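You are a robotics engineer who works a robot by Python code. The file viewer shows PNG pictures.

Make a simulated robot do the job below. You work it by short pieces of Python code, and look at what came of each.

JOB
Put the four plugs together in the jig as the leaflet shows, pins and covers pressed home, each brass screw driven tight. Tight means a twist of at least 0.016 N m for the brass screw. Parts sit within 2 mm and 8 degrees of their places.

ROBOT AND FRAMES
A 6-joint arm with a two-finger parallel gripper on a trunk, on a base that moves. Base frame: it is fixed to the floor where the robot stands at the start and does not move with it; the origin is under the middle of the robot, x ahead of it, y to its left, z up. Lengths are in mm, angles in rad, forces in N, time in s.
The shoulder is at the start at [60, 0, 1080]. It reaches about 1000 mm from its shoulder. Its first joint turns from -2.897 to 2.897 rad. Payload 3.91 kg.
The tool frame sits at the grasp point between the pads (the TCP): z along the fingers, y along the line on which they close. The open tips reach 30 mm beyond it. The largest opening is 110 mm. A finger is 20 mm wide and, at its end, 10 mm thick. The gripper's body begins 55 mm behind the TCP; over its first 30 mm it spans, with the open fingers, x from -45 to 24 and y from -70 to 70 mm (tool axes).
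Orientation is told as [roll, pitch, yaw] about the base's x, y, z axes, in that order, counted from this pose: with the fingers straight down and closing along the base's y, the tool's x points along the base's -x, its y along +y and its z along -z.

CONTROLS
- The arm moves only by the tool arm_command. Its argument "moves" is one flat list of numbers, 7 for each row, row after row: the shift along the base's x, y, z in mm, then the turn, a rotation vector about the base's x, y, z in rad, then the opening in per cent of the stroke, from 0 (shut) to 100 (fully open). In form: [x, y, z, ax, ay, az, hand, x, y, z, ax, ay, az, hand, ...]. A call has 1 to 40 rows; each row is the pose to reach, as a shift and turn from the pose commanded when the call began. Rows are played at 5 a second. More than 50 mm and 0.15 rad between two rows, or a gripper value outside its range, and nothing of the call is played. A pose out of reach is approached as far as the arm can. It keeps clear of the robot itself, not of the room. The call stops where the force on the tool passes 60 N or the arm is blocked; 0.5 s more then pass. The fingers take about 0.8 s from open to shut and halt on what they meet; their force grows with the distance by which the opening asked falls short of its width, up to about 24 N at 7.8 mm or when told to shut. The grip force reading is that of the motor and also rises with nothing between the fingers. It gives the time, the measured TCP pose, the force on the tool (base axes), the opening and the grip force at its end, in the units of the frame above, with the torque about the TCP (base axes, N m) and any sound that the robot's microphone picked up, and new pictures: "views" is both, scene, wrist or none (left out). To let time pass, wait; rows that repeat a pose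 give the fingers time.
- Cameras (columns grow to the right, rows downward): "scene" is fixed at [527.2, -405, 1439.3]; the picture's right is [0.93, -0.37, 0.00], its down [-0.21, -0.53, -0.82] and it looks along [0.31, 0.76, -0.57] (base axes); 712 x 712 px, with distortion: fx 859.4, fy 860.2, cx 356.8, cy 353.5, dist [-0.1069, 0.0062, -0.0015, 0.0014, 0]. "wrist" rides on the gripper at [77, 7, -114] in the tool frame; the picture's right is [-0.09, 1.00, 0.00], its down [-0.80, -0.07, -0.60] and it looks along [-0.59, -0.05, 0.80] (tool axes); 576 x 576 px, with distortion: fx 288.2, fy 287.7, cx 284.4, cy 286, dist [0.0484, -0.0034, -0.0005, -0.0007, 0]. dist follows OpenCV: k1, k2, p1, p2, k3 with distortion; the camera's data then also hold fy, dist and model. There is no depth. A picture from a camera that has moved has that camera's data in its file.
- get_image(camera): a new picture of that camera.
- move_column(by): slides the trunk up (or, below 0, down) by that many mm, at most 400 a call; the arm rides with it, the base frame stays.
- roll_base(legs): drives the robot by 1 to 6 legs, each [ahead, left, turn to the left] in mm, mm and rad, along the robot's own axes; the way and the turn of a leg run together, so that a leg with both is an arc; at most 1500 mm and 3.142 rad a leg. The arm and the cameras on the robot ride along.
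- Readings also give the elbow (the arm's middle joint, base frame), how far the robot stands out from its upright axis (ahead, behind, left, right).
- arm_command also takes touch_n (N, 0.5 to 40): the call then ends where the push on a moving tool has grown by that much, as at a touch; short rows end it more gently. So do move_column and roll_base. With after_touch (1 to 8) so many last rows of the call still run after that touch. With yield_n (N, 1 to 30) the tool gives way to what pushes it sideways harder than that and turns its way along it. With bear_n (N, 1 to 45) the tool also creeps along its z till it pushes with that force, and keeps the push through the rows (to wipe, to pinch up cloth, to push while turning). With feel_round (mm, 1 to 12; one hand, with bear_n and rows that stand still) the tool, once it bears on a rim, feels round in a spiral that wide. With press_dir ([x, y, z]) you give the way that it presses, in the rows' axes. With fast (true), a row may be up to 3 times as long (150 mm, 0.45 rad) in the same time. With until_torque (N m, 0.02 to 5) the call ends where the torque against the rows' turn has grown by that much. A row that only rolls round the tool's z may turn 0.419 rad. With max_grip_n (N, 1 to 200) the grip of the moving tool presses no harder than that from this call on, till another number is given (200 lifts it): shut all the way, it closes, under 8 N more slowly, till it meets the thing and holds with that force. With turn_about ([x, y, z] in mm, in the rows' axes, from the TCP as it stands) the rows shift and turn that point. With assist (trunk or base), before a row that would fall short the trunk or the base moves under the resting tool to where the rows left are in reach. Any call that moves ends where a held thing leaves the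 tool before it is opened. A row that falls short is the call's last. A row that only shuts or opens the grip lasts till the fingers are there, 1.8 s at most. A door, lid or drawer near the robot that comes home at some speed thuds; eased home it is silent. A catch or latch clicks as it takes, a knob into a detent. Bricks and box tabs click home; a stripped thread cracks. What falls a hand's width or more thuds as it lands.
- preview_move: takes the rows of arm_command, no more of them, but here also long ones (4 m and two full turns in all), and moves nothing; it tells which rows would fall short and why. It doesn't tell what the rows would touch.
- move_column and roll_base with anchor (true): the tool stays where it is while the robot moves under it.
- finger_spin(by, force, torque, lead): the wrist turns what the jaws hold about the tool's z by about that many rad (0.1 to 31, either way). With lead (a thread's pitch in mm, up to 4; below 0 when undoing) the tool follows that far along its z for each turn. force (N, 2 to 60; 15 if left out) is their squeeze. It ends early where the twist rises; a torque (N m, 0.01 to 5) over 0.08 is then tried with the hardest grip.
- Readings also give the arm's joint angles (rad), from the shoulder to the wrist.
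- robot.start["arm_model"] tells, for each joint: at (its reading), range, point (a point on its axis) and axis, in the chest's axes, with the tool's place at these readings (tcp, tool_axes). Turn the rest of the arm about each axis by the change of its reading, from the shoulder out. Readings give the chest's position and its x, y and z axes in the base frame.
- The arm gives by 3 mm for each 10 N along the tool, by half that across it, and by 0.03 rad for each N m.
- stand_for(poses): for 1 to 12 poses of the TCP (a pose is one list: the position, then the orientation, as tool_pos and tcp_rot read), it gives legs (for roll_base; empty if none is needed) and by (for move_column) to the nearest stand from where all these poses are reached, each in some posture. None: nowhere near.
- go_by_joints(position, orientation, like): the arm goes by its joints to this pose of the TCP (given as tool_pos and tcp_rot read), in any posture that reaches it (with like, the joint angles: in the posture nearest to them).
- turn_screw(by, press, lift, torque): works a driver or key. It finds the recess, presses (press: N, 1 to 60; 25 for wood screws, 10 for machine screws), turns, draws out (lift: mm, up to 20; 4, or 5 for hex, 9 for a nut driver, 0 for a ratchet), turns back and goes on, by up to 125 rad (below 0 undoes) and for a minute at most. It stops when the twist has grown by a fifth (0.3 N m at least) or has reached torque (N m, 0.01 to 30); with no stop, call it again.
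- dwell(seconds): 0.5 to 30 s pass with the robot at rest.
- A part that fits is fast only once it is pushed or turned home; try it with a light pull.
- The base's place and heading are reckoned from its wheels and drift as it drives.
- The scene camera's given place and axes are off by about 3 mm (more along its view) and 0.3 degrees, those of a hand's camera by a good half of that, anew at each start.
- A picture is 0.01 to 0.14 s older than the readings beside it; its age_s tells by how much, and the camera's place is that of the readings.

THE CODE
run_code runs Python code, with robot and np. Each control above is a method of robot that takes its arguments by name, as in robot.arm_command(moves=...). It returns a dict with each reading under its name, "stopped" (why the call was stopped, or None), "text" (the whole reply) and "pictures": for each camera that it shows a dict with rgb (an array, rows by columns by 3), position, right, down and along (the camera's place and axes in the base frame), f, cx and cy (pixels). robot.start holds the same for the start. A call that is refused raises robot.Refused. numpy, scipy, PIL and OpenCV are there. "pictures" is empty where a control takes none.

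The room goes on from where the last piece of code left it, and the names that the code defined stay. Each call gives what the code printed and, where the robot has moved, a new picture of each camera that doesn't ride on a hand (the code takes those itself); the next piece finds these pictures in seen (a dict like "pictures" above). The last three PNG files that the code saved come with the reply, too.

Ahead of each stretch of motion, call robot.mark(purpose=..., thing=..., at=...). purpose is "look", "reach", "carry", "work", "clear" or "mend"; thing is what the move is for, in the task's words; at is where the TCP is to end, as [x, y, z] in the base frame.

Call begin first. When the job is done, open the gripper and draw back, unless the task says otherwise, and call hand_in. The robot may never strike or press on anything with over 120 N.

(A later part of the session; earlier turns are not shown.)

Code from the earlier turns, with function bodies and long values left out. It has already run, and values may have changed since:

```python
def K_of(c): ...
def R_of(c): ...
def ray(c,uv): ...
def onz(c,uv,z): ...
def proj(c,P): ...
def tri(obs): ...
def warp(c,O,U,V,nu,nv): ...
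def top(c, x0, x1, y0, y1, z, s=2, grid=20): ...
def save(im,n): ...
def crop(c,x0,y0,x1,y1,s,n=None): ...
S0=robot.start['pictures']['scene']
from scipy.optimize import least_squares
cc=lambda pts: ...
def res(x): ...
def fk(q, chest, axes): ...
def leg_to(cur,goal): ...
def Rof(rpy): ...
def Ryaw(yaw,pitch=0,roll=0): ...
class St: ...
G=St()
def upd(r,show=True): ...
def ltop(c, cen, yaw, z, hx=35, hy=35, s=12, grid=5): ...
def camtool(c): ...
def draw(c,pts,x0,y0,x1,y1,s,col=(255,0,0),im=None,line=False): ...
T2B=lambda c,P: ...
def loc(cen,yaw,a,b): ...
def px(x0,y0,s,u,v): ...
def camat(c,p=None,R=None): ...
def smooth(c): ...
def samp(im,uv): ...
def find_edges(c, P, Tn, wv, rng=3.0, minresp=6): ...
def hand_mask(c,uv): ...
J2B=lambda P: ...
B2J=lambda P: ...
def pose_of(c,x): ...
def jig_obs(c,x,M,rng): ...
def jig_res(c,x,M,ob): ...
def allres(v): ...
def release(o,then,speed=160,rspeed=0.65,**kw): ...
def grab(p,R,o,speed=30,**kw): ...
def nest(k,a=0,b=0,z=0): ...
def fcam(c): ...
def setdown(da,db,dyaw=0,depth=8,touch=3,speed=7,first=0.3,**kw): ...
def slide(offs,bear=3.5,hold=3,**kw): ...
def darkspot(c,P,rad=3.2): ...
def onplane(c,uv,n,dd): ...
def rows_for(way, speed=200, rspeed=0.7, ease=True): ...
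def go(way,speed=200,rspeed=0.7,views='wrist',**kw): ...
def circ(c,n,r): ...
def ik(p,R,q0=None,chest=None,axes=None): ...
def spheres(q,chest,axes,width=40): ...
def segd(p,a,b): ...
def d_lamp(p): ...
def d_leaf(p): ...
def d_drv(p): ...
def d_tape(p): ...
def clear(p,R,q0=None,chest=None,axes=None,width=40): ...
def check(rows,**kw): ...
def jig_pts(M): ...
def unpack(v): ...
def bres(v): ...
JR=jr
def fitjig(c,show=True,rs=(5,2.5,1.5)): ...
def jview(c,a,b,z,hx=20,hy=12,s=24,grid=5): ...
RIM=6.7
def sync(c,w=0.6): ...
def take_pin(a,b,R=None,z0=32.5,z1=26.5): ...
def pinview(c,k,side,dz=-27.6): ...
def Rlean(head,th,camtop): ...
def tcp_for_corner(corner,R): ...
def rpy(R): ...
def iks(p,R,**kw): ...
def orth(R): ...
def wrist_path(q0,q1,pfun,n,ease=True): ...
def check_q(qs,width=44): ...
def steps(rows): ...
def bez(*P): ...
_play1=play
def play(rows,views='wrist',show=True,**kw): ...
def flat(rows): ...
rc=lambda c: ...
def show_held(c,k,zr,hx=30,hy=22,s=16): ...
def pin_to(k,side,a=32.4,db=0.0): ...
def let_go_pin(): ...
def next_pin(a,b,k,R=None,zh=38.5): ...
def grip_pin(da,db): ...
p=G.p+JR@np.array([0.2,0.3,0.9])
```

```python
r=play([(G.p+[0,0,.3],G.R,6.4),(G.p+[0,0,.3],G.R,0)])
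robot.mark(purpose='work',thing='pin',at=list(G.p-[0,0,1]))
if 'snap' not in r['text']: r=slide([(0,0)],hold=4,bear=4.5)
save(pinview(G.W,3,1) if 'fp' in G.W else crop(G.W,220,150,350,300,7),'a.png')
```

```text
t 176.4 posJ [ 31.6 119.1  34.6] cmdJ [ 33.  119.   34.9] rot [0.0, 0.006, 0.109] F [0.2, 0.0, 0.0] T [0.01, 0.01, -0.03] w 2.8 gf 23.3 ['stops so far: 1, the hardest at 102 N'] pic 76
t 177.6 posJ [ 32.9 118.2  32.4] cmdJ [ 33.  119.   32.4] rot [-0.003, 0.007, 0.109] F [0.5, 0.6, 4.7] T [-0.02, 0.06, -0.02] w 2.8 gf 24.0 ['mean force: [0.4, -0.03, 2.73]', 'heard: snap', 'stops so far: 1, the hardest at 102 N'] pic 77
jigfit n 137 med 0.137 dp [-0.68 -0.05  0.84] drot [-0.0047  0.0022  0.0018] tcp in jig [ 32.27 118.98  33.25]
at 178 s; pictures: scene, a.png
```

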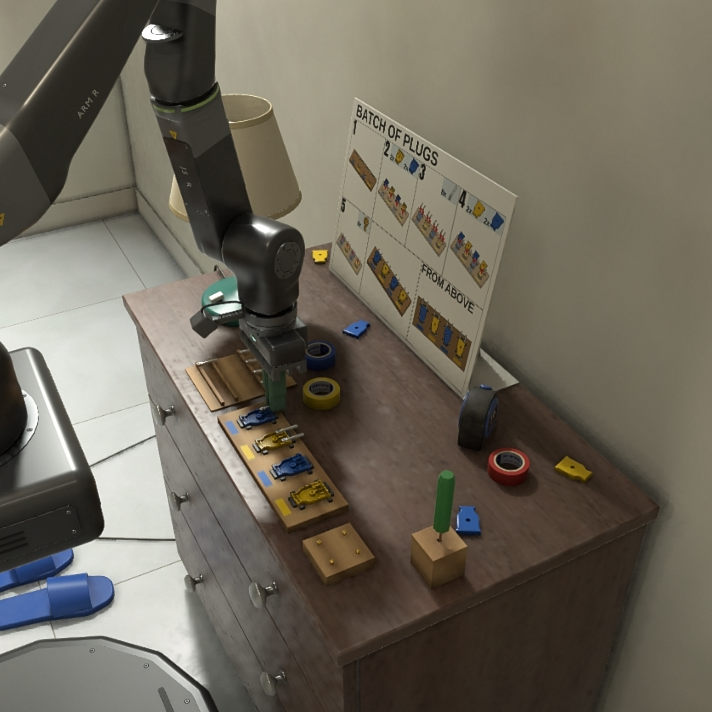

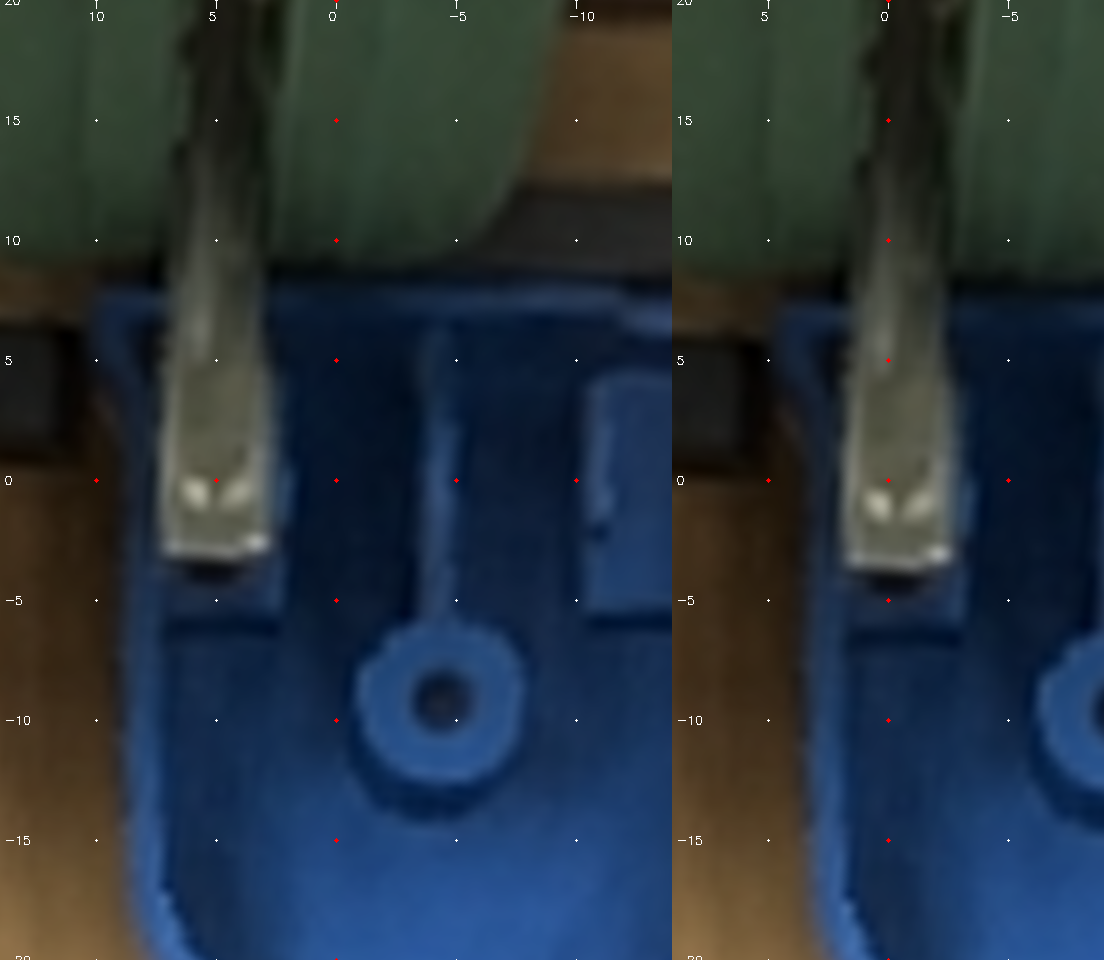

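```python
def let_go_pin():
    robot.mark(purpose='clear',thing='pin',at=list(G.p+[0,0,14]))
    up=np.array([0,0,0.28*max(0,G.last['ft_force'][2]-0.5)]) if G.last['ft_force'][2]>2 else np.zeros(3)
    p0=G.p+up; p=p0+JR@np.array([.6,0,0])
    rows=([(p0,G.R,0)] if up[2]>0 else [])+[(p0,G.R,6.4),(p+[0,0,1],G.R,6.4),(p+[0,0,6],G.R,6.4),(p+[0,0,14],G.R,6.4)]
    r=play(rows); fitjig(G.W); G.p[2]+=0.6*(G.W['fp'][2]-G.p[2]); return r
r=next_pin(-4.0,264.8,3)
```

```text
t 179.1 posJ [ 34.3 118.1  46.8] cmdJ [ 33.6 119.   47.6] rot [0.005, 0.004, 0.11] F [-1.1, -0.2, -0.6] T [0.01, 0.03, -0.02] w 7.2 gf 0.1 ['stops so far: 1, the hardest at 102 N'] pic 78
jigfit n 148 med 0.127 dp [-1.18 -0.38 -0.46] drot [ 0.0035 -0.0008  0.0024] tcp in jig [ 32.37 118.65  47.13]
(31, 'body', 5)
t 181.0 posJ [ -4.1 265.3  37.7] cmdJ [ -4.  264.8  38.5] rot [0.002, 0.006, 0.11] F [-0.8, -0.1, 0.2] T [0.0, -0.01, 0.05] w 14.0 gf 0.1 ['stops so far: 1, the hardest at 102 N'] pic 79
at 181 s; pictures: scene, a.png
```

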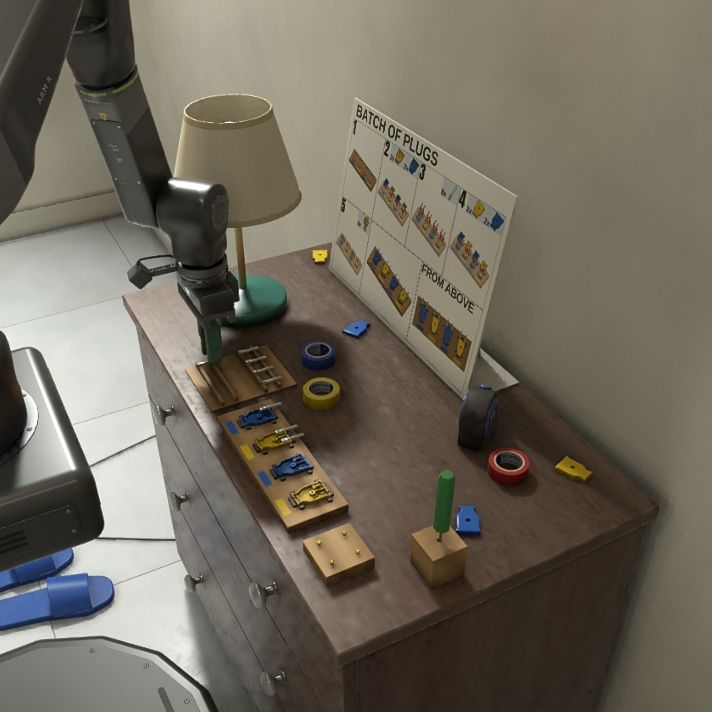

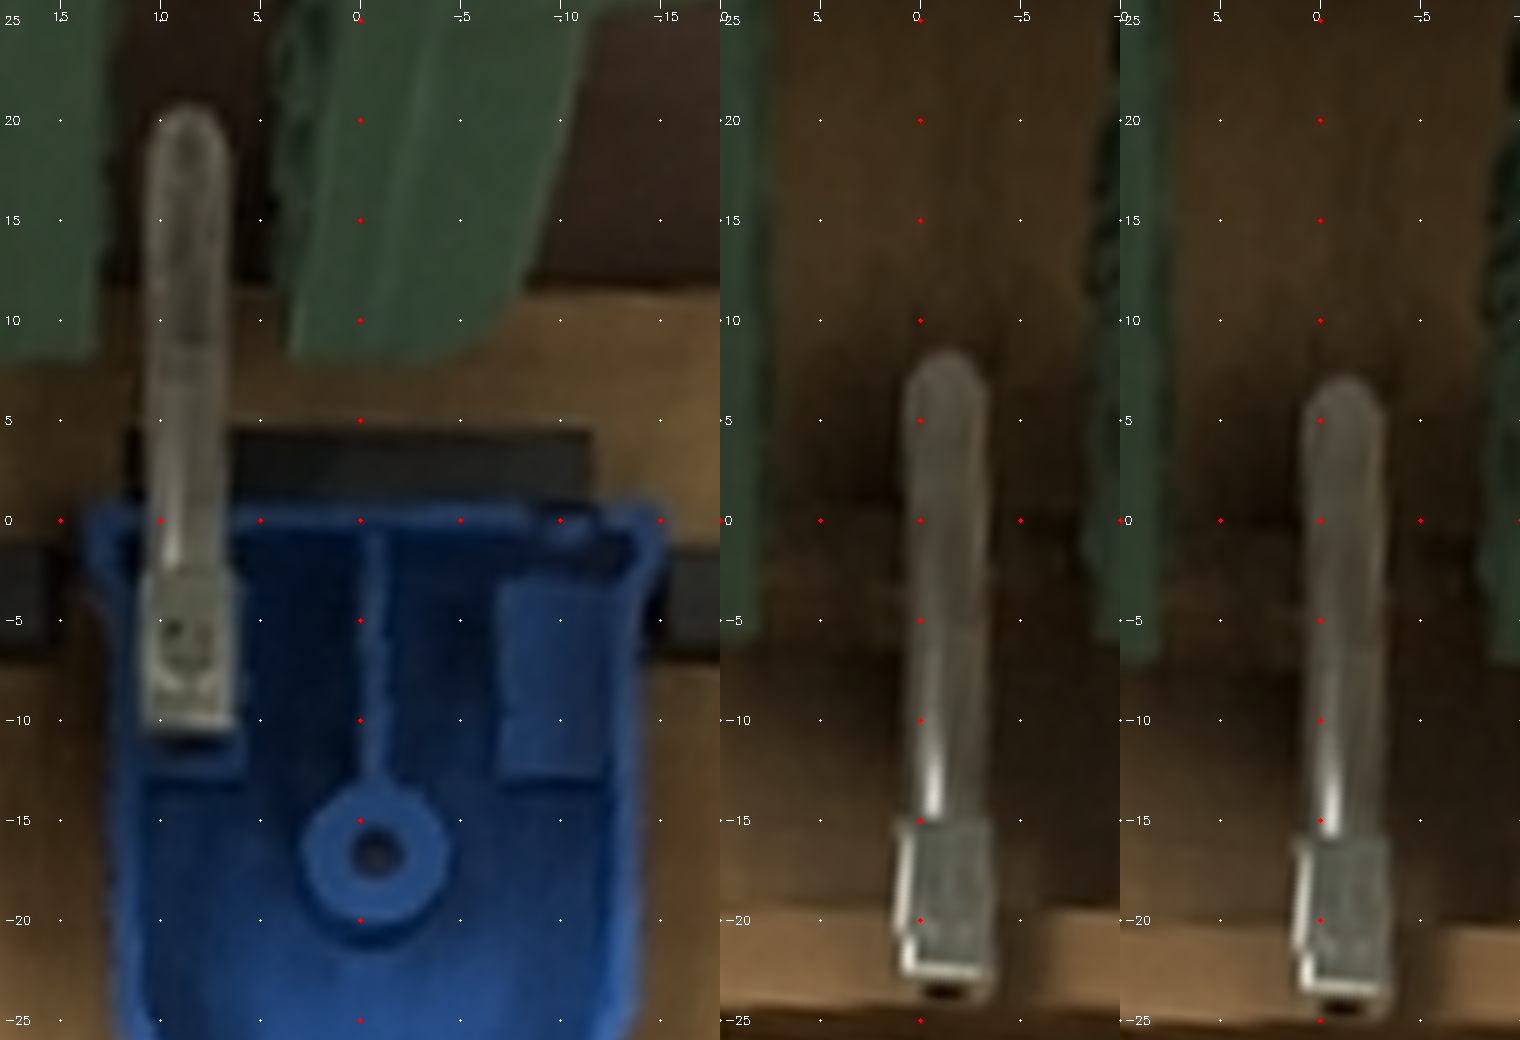

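```python
grip_pin(0.9,-1.0)
r=pin_to(3,-1,a=33.2,db=-0.7)
```

```text
t 183.6 posJ [ -2.7 264.1  27.7] cmdJ [ -3.1 263.8  27.7] rot [0.001, 0.006, 0.11] F [0.0, 1.2, 1.7] T [0.01, 0.0, 0.0] w 2.6 gf 23.8 ['a touch in row 7; it went on from row 8', 'stops so far: 1, the hardest at 102 N'] pic 80
t 185.8 posJ [ 33.2 100.7  39.9] cmdJ [ 33.2 100.1  38.5] rot [0.0, 0.009, 0.11] F [-0.8, 0.7, -0.1] T [0.01, -0.03, 0.0] w 2.6 gf 23.7 ['stops so far: 1, the hardest at 102 N'] pic 81
jigfit n 163 med 0.118 dp [-0.31  0.6   0.82] drot [-0.0033  0.0094  0.0018] tcp in jig [ 32.89 100.68  39.32]
at 186 s; pictures: scene, a.png
```

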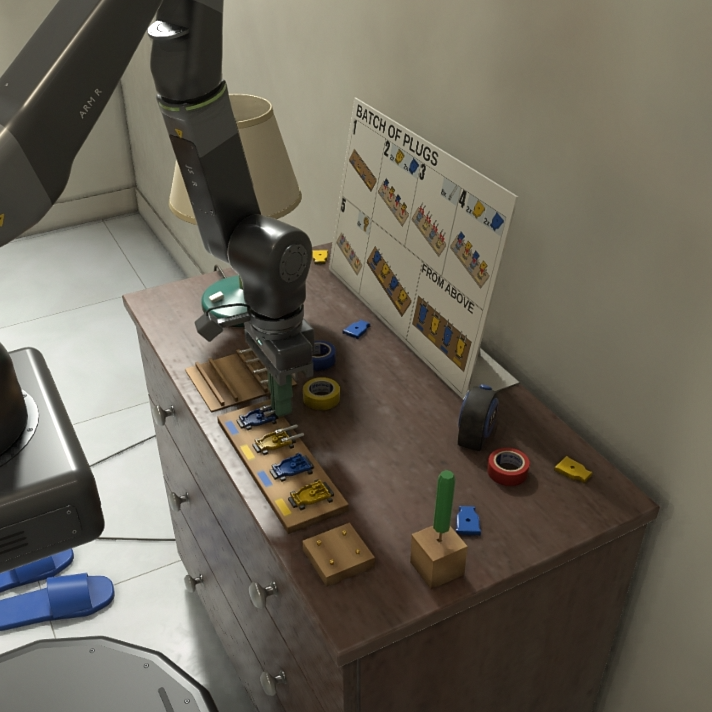

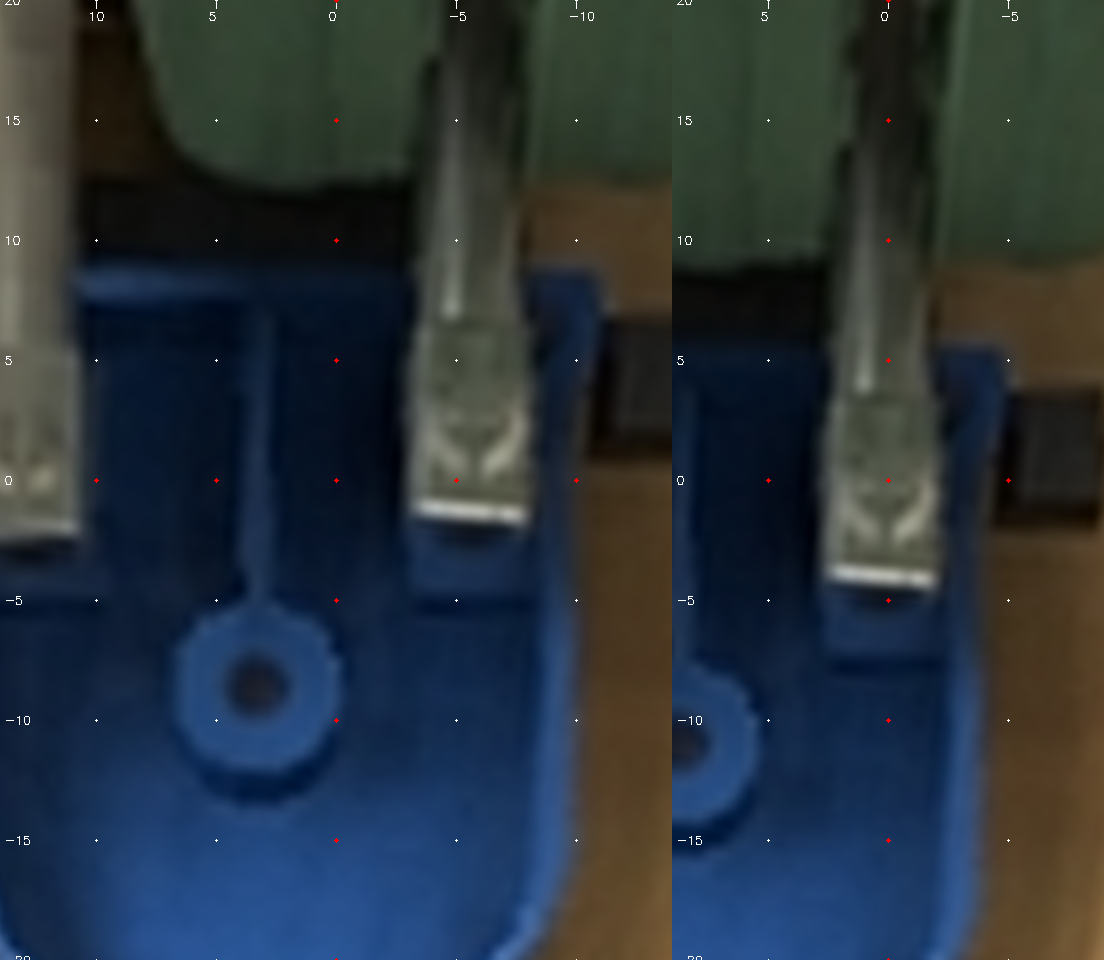

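```python
r=setdown(1.1,-0.3,depth=8,touch=3,speed=6)
save(pinview(G.W,3,-1),'a.png')
```

```text
t 188.1 posJ [ 33.3 100.6  34.2] cmdJ [34.3 99.8 34.2] rot [0.0, 0.005, 0.107] F [1.6, -1.1, 0.9] T [-0.04, -0.04, -0.01] w 2.6 gf 24.0 ['heard: snap', 'stops so far: 1, the hardest at 102 N', 'stopped in row 9: the force on the tool changed by as much as was aske'] pic 82
jigfit n 159 med 0.104 dp [-0.86  0.09 -0.21] drot [-0.0031  0.0063  0.0021] tcp in jig [33.44 99.87 34.  ]
at 188 s; pictures: scene, a.png
```

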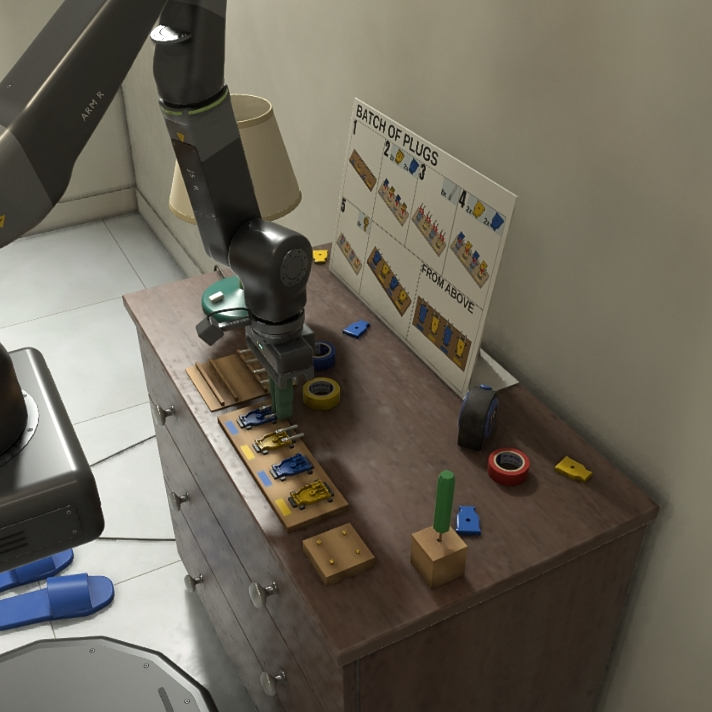

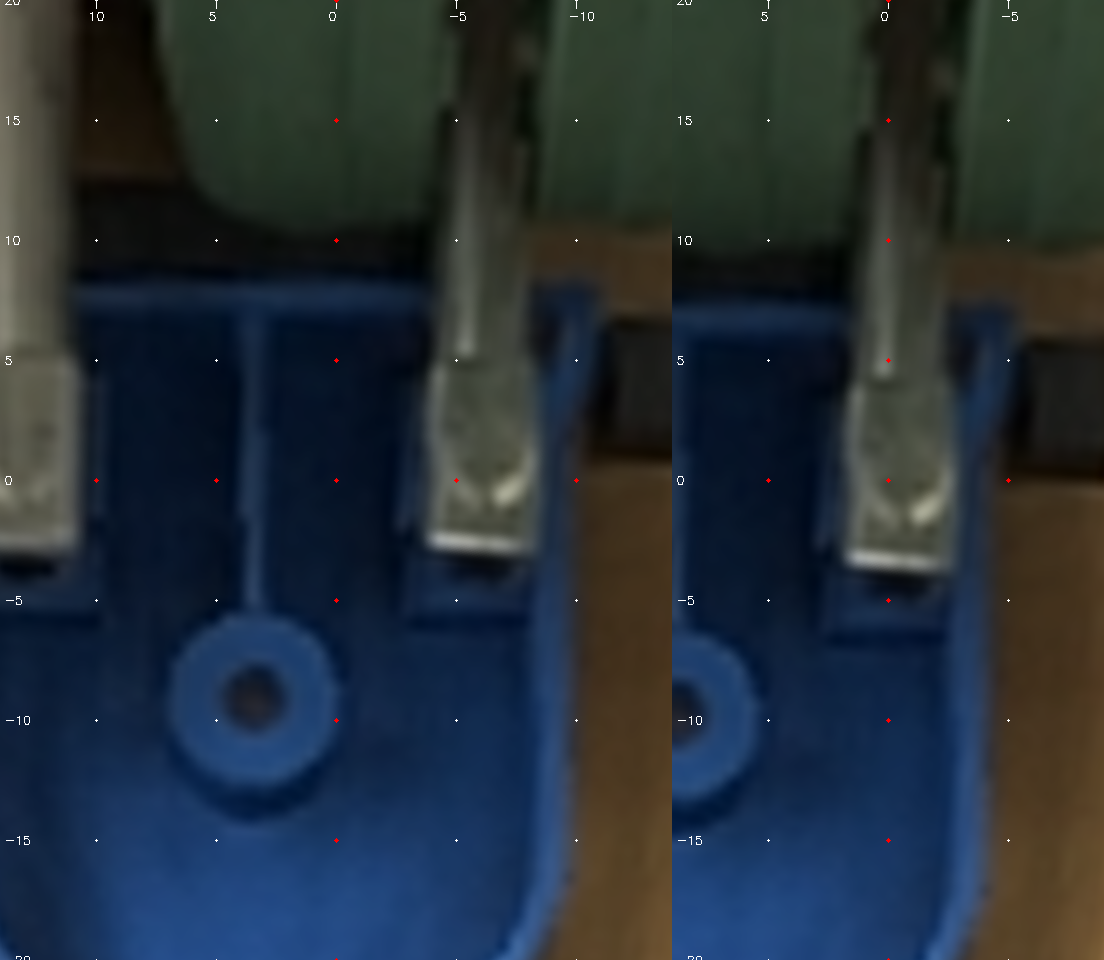

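```python
c=rc(G.pics[38])
pb2=[px(0,0,2.5,*p) for p in[(345,305),(400,334),(460,339),(530,326),(590,298),(628,265)]]
o=least_squares(lambda x:[np.hypot(*(onz(c,u_,702.5)[:2]-x[:2]))-x[2] for u_ in pb2]+[(x[2]-69.5)*.5],[803,775,70]);print(o.x,o.fun.round(1))
P,e=tri([(c,px(0,0,2.5,466,178)),(S0,(242.6,288.5))]);print(P,e)
r=next_pin(59.8,180.3,3)
```

```text
[796.06783234 770.0303736   69.11400062] [-0.1 -0.3  0.6  0.2 -0.8  0.3 -0.2]
[803.02634291 779.61347546 727.05670629] [array([2.1, 1.1]), array([-1.1, -0.8])]
t 189.4 posJ [35.  99.1 47.8] cmdJ [34.9 99.8 48.2] rot [0.0, 0.008, 0.111] F [0.0, -0.9, -0.6] T [0.01, 0.03, -0.01] w 7.3 gf 0.0 ['stops so far: 1, the hardest at 102 N'] pic 83
jigfit n 167 med 0.113 dp [-0.18 -0.45  0.63] drot [-0.0035  0.0082  0.0023] tcp in jig [34.72 99.33 48.85]
(62, 'forearm', 4)
t 190.9 posJ [ 58.8 179.9  36.8] cmdJ [ 59.8 180.3  38.5] rot [-0.002, 0.008, 0.111] F [-0.5, -0.3, 0.2] T [0.02, -0.01, 0.0] w 14.2 gf 0.2 ['stops so far: 1, the hardest at 102 N'] pic 84
at 191 s; pictures: scene, a.png
```

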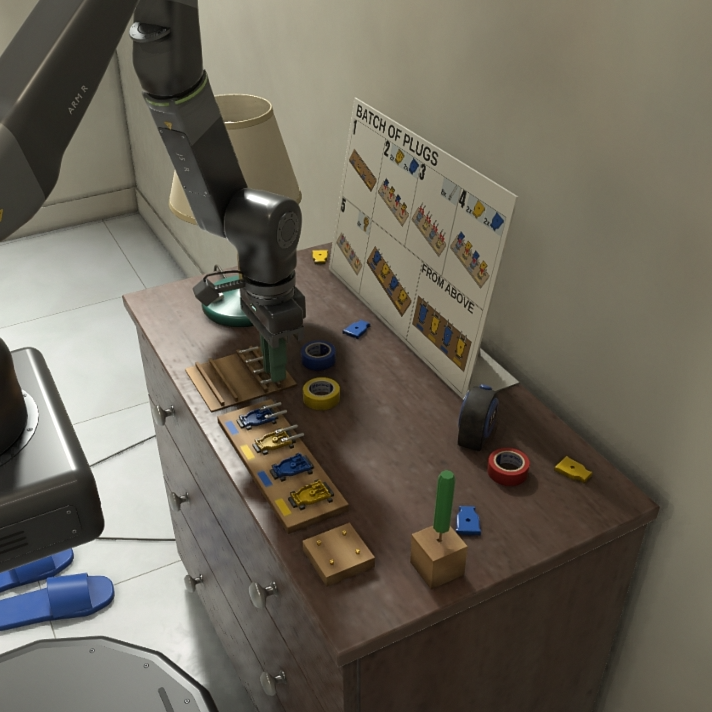

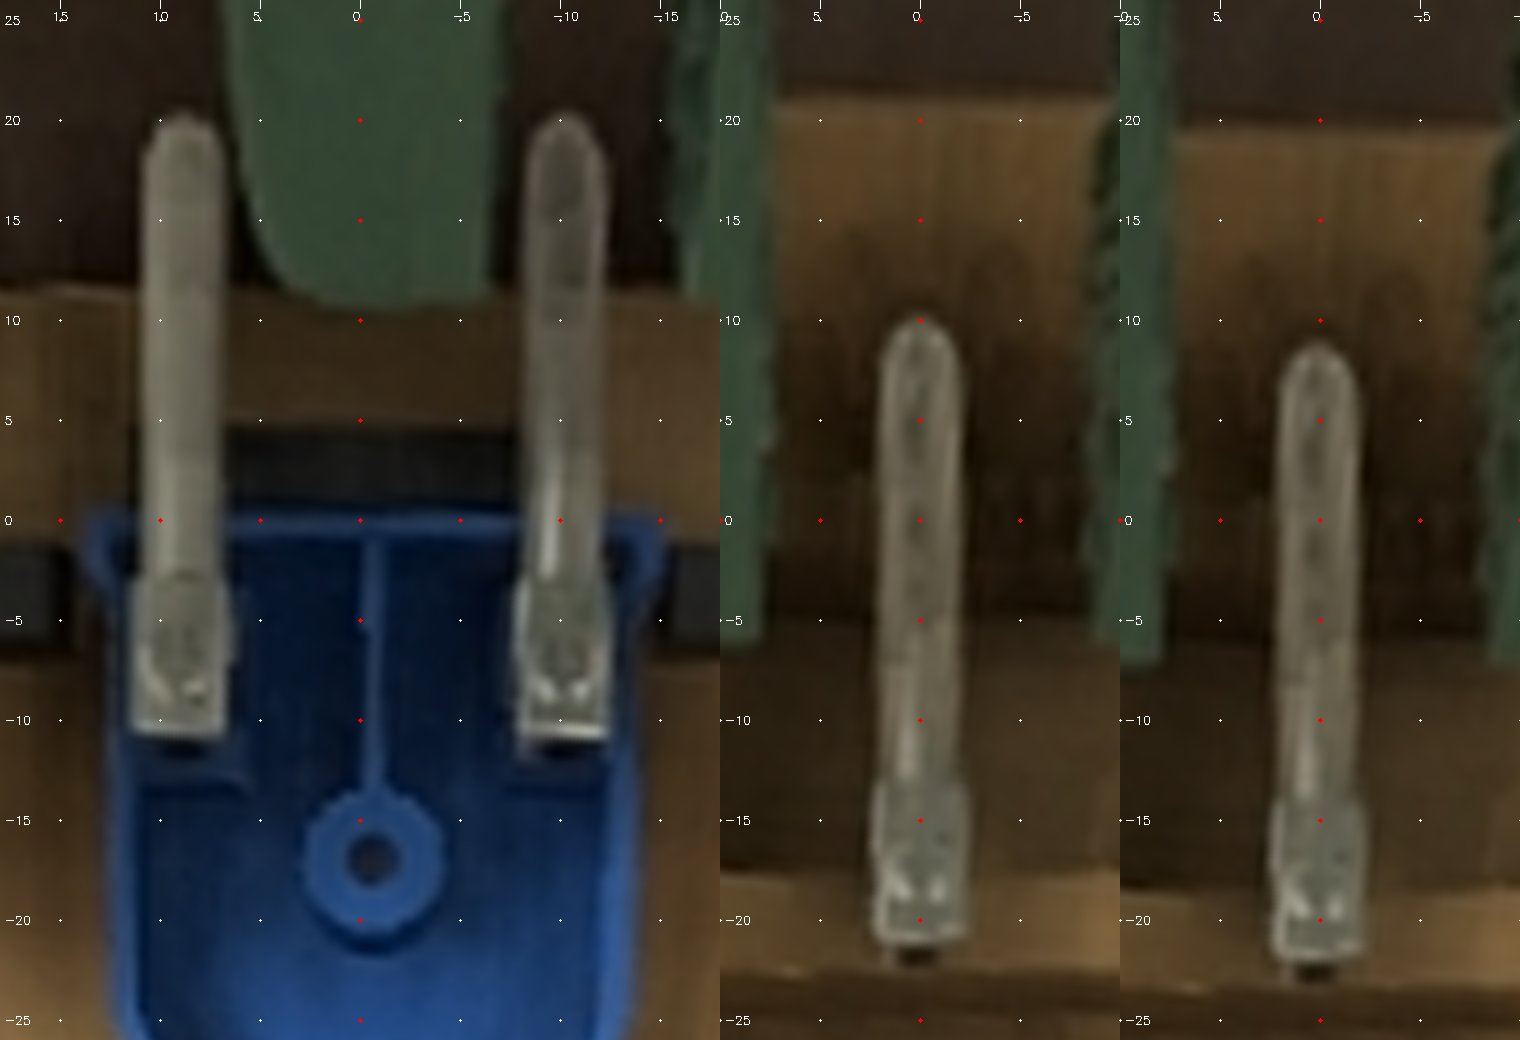

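```python
import inspect
r=robot.get_image(camera='wrist')
c=r['pictures']['wrist']
from PIL import Image
Image.fromarray(c['rgb']).resize((1152,1152),Image.LANCZOS).save('w.png')
r2=robot.get_image(camera='scene')
Image.fromarray(r2['pictures']['scene']['rgb']).resize((1068,1068),Image.LANCZOS).save('s.png')
print(r['text'])
print(G.p,B2J(G.p),G.o)
```

```text
taken
[781.03909538 542.03936775 751.28722042] [ 59.8 180.3  38.5] 14
at 191 s; pictures: w.png, s.png
```

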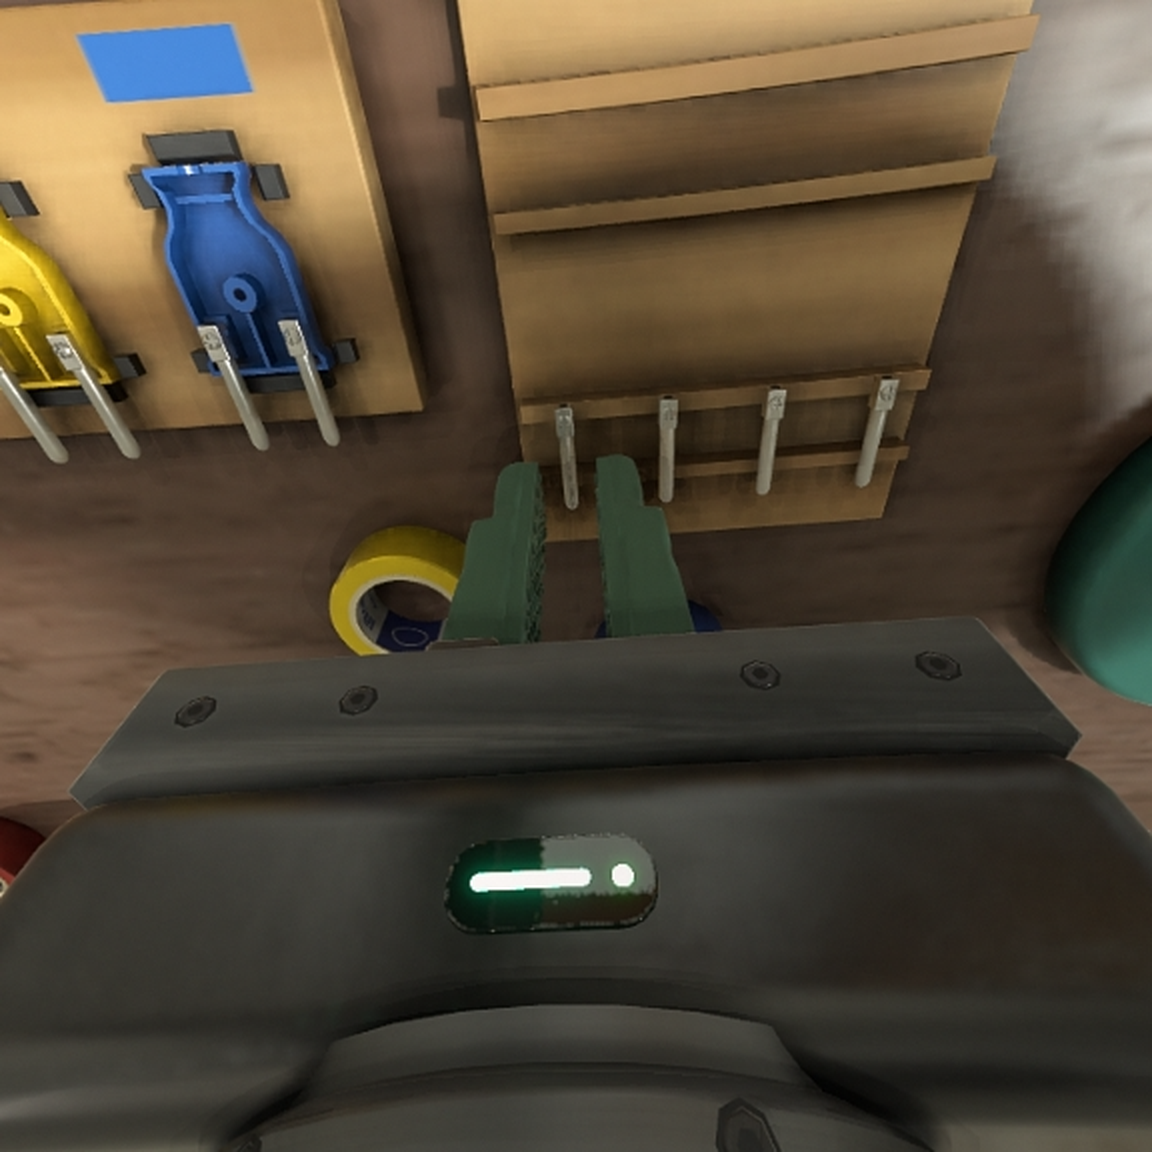

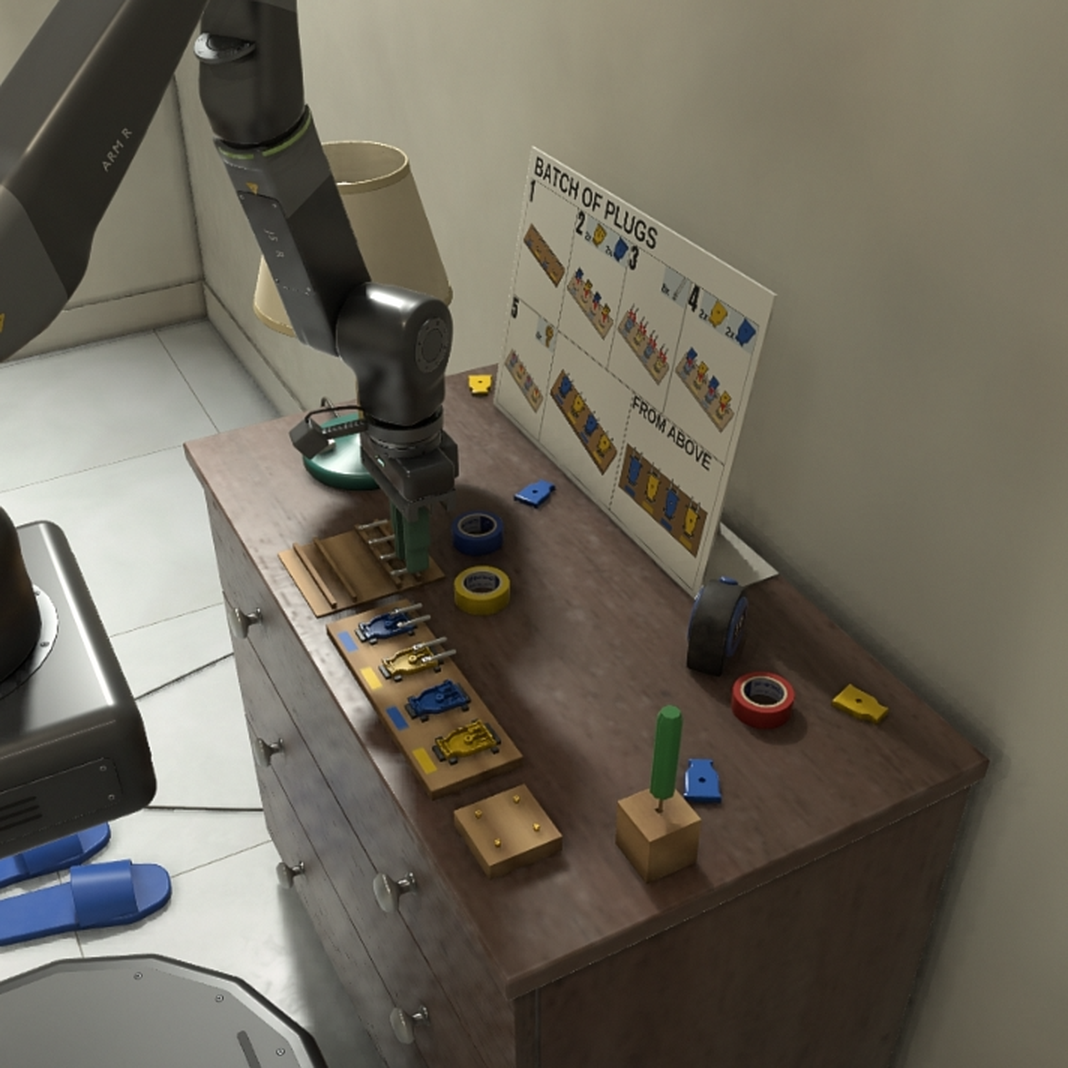

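```python
robot.mark(purpose='reach',thing='pin',at=list(J2B([62.2,180.5,29])))
r=grip_pin(2.4,0.25)
r=pin_to(1,1,a=33.2,db=0.1)
print(B2J(G.W['fp']))
```

```text
t 193.6 posJ [ 62.4 180.3  28.7] cmdJ [ 62.2 180.6  28.7] rot [0.002, 0.008, 0.111] F [0.7, 0.0, 0.1] T [-0.01, -0.04, -0.03] w 2.8 gf 24.0 ['a touch in row 6; it went on from row 7', 'stops so far: 1, the hardest at 102 N'] pic 85
t 195.7 posJ [33.6  8.7 39.6] cmdJ [33.2  9.8 38.5] rot [0.003, 0.007, 0.11] F [-0.1, -0.3, 0.7] T [0.0, 0.0, 0.02] w 2.8 gf 23.9 ['stops so far: 1, the hardest at 102 N'] pic 86
jigfit n 215 med 0.109 dp [ 0.08 -0.36  2.21] drot [0.0037 0.0076 0.0027] tcp in jig [33.28  9.44 40.71]
[33.28270041  9.43573954 40.70902436]
at 196 s; pictures: scene, a.png
```

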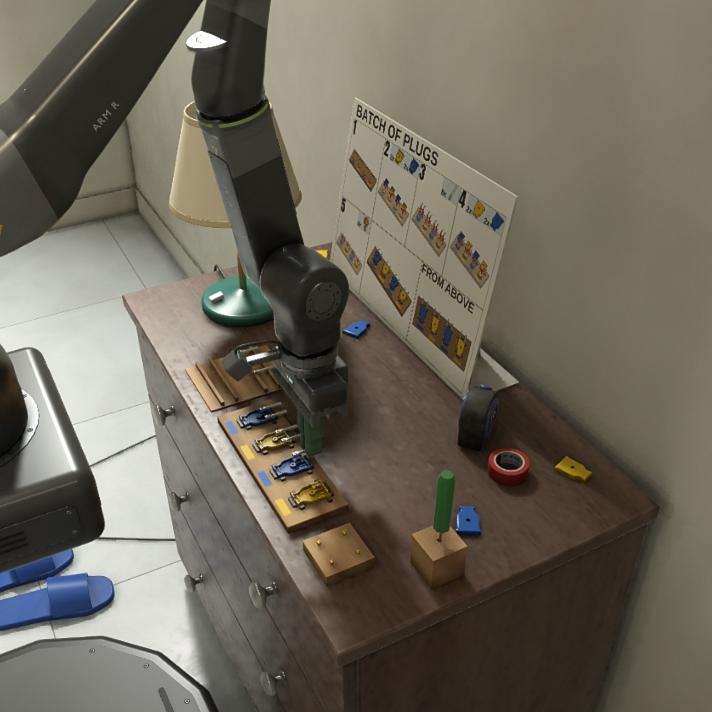

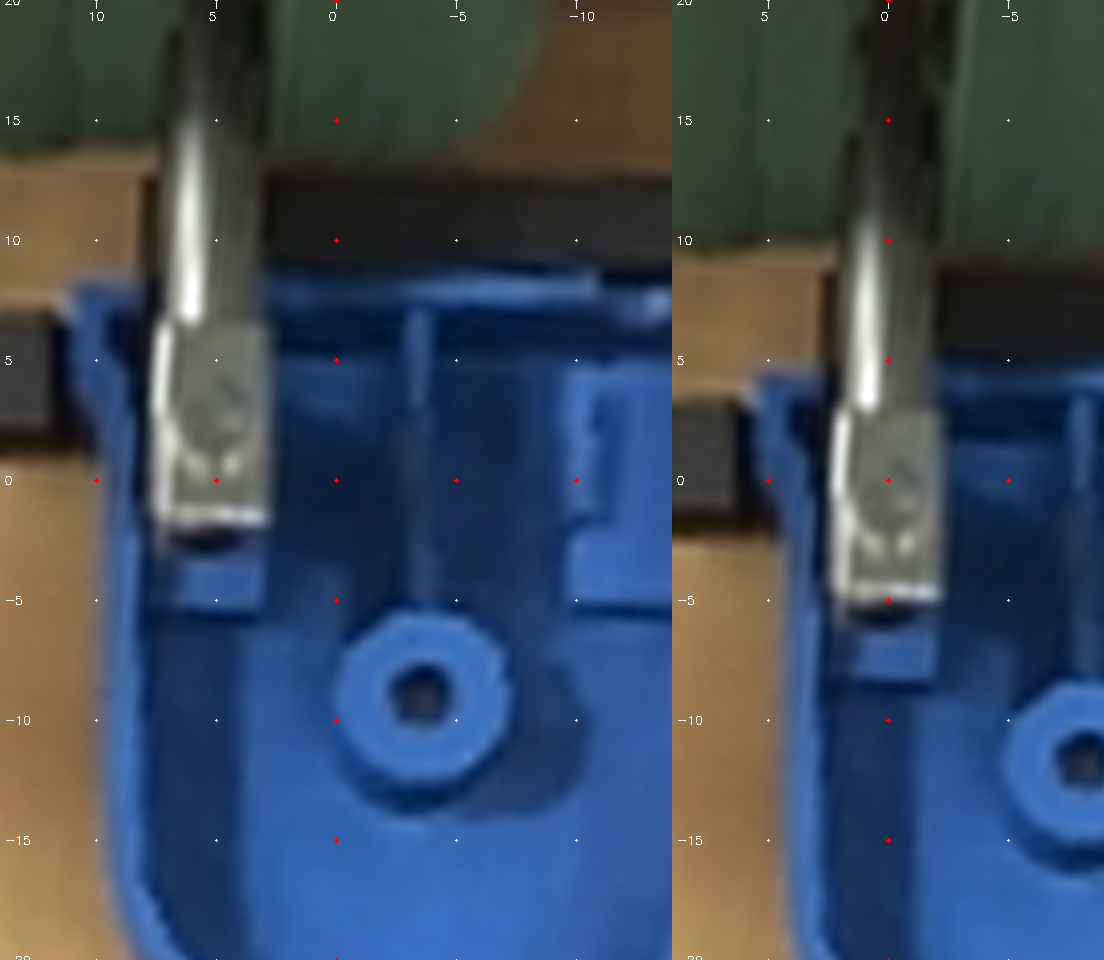

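```python
print(type(G.log),len(G.log))
for i,l in enumerate(G.log[-26:]):
    print(i, str(l)[:200] if not isinstance(l,dict) else list(l.keys()))
    if i>1: break
print(len(G.pics))
for i in range(60,87):
    c=G.pics[i]
    if 'fp' in c:
        print(i,np.round(B2J(c['cp']),2),np.round(B2J(c['tp']),2),np.round(B2J(c['fp']),2),np.round(B2J(c['fp'])-B2J(c['cp']),2))
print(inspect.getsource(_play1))
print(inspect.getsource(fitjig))
```

```text
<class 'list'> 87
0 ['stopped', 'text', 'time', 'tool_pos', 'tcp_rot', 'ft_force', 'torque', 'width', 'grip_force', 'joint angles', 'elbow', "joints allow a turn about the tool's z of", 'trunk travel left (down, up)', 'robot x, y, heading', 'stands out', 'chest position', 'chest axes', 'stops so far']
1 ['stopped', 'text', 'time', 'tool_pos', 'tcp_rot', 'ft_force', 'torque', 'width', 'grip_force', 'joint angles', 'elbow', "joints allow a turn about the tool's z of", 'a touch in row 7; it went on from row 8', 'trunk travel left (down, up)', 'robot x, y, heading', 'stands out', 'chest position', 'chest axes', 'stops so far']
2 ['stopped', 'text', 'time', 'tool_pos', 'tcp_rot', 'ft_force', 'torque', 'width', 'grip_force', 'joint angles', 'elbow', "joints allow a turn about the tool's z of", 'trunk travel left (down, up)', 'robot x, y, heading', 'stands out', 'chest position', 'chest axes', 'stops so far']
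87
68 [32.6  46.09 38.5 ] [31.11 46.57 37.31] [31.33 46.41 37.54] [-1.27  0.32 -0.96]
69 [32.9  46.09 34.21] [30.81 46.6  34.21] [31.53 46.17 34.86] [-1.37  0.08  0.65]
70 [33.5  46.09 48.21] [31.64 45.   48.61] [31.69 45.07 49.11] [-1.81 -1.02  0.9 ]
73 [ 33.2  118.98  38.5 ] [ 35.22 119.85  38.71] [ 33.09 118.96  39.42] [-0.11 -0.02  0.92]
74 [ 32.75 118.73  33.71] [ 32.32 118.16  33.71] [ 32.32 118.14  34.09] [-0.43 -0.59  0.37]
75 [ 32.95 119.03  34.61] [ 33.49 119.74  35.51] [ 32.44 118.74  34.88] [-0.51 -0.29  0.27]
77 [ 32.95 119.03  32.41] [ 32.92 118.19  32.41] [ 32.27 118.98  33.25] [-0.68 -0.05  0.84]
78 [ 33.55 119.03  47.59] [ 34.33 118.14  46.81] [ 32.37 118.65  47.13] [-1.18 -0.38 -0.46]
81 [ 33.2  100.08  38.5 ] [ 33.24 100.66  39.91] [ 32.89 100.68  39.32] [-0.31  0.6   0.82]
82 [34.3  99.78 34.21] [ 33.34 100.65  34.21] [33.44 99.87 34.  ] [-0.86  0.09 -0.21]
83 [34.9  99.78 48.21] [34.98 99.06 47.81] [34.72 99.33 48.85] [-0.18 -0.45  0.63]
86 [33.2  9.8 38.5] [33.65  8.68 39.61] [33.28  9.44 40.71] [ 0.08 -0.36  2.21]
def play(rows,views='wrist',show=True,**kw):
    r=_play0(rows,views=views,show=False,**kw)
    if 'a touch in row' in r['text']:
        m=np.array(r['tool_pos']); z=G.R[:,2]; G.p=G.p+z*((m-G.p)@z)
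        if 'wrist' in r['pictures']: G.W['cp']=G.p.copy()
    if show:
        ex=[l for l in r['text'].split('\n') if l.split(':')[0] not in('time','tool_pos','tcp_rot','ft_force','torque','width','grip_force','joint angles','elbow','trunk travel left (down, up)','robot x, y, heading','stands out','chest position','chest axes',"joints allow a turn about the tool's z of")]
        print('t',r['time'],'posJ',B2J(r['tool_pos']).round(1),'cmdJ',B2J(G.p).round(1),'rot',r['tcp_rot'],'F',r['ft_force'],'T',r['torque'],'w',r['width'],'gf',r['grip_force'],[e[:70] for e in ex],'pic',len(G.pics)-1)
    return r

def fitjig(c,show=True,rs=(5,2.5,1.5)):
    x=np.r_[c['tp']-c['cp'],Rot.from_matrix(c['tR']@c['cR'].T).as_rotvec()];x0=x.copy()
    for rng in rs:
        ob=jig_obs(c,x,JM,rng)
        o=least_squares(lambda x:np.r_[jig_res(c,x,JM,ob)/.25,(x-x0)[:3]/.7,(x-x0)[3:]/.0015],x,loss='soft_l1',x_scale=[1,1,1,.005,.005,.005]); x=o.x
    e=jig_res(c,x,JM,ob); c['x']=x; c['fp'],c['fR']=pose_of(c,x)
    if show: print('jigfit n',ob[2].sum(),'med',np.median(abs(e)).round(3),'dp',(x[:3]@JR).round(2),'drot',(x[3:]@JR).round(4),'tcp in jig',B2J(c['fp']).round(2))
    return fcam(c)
at 196 s; pictures: none, as the robot has not moved
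```

```python
robot.mark(purpose='work',thing='pin',at=list(nest(1,34.6,10.2,34.3)))
r=setdown(1.45,0.45,depth=7.5)
print(r.get('heard'))
save(pinview(G.W,1,1),'a.png')
```

```text
t 198.0 posJ [34.2  9.6 33.9] cmdJ [34.7 10.3 33.9] rot [0.004, 0.006, 0.109] F [0.8, 1.8, 0.0] T [0.0, -0.03, 0.04] w 2.8 gf 24.1 ['heard: snap', 'stops so far: 1, the hardest at 102 N', 'stopped in row 8: the force on the tool changed by as much as was aske'] pic 87
jigfit n 214 med 0.112 dp [-0.47 -0.27  0.51] drot [0.003  0.0063 0.0026] tcp in jig [34.18  9.98 34.42]
snap
at 198 s; pictures: scene, a.png
```

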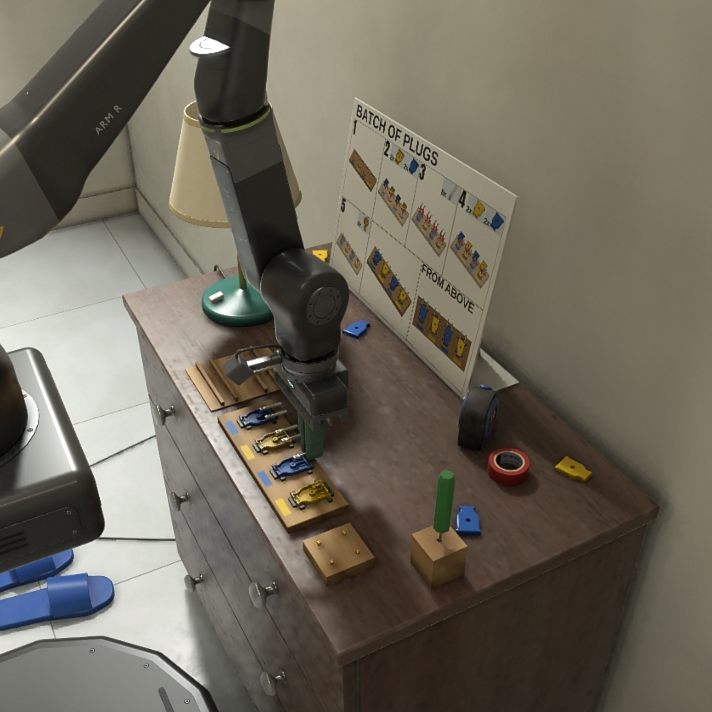

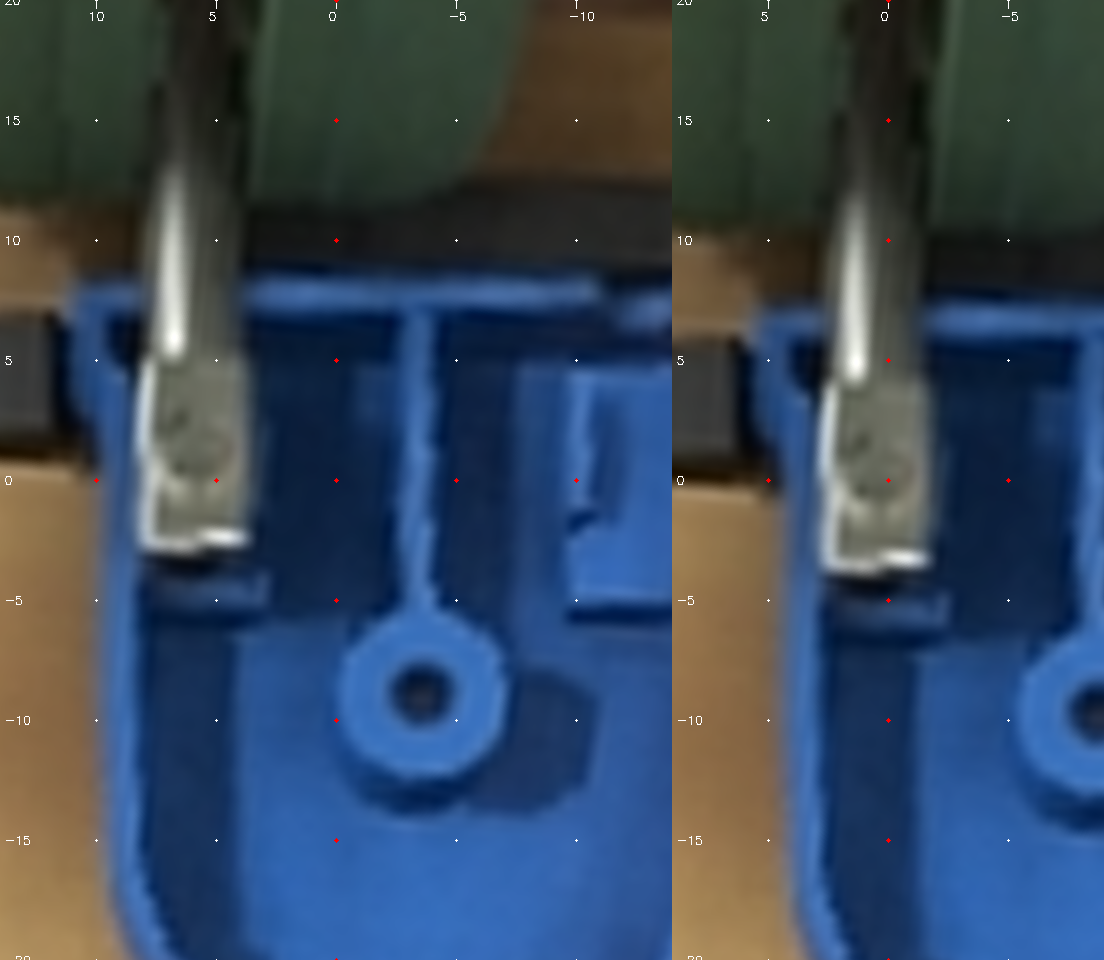

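```python
r=next_pin(61.6,208.5,1)
print(r['joint angles'])
```

```text
t 199.4 posJ [35.   9.7 49.5] cmdJ [35.3 10.2 47.9] rot [0.003, 0.008, 0.111] F [0.5, 0.6, 0.1] T [-0.02, 0.01, 0.03] w 7.4 gf 0.0 ['stops so far: 1, the hardest at 102 N'] pic 88
jigfit n 217 med 0.122 dp [-0.2  -0.01  0.68] drot [0.0035 0.0098 0.0023] tcp in jig [35.05 10.24 48.59]
(40, 'forearm', 7)
t 201.5 posJ [ 61.  207.7  38. ] cmdJ [ 61.6 208.5  38.5] rot [0.001, 0.01, 0.111] F [-0.1, -0.2, 0.4] T [0.03, 0.0, 0.02] w 14.2 gf 0.0 ['stops so far: 1, the hardest at 102 N'] pic 89
[-0.565, 1.126, 0.0, 1.641, 0.016, 0.38, 0.557]
at 201 s; pictures: scene, a.png
```

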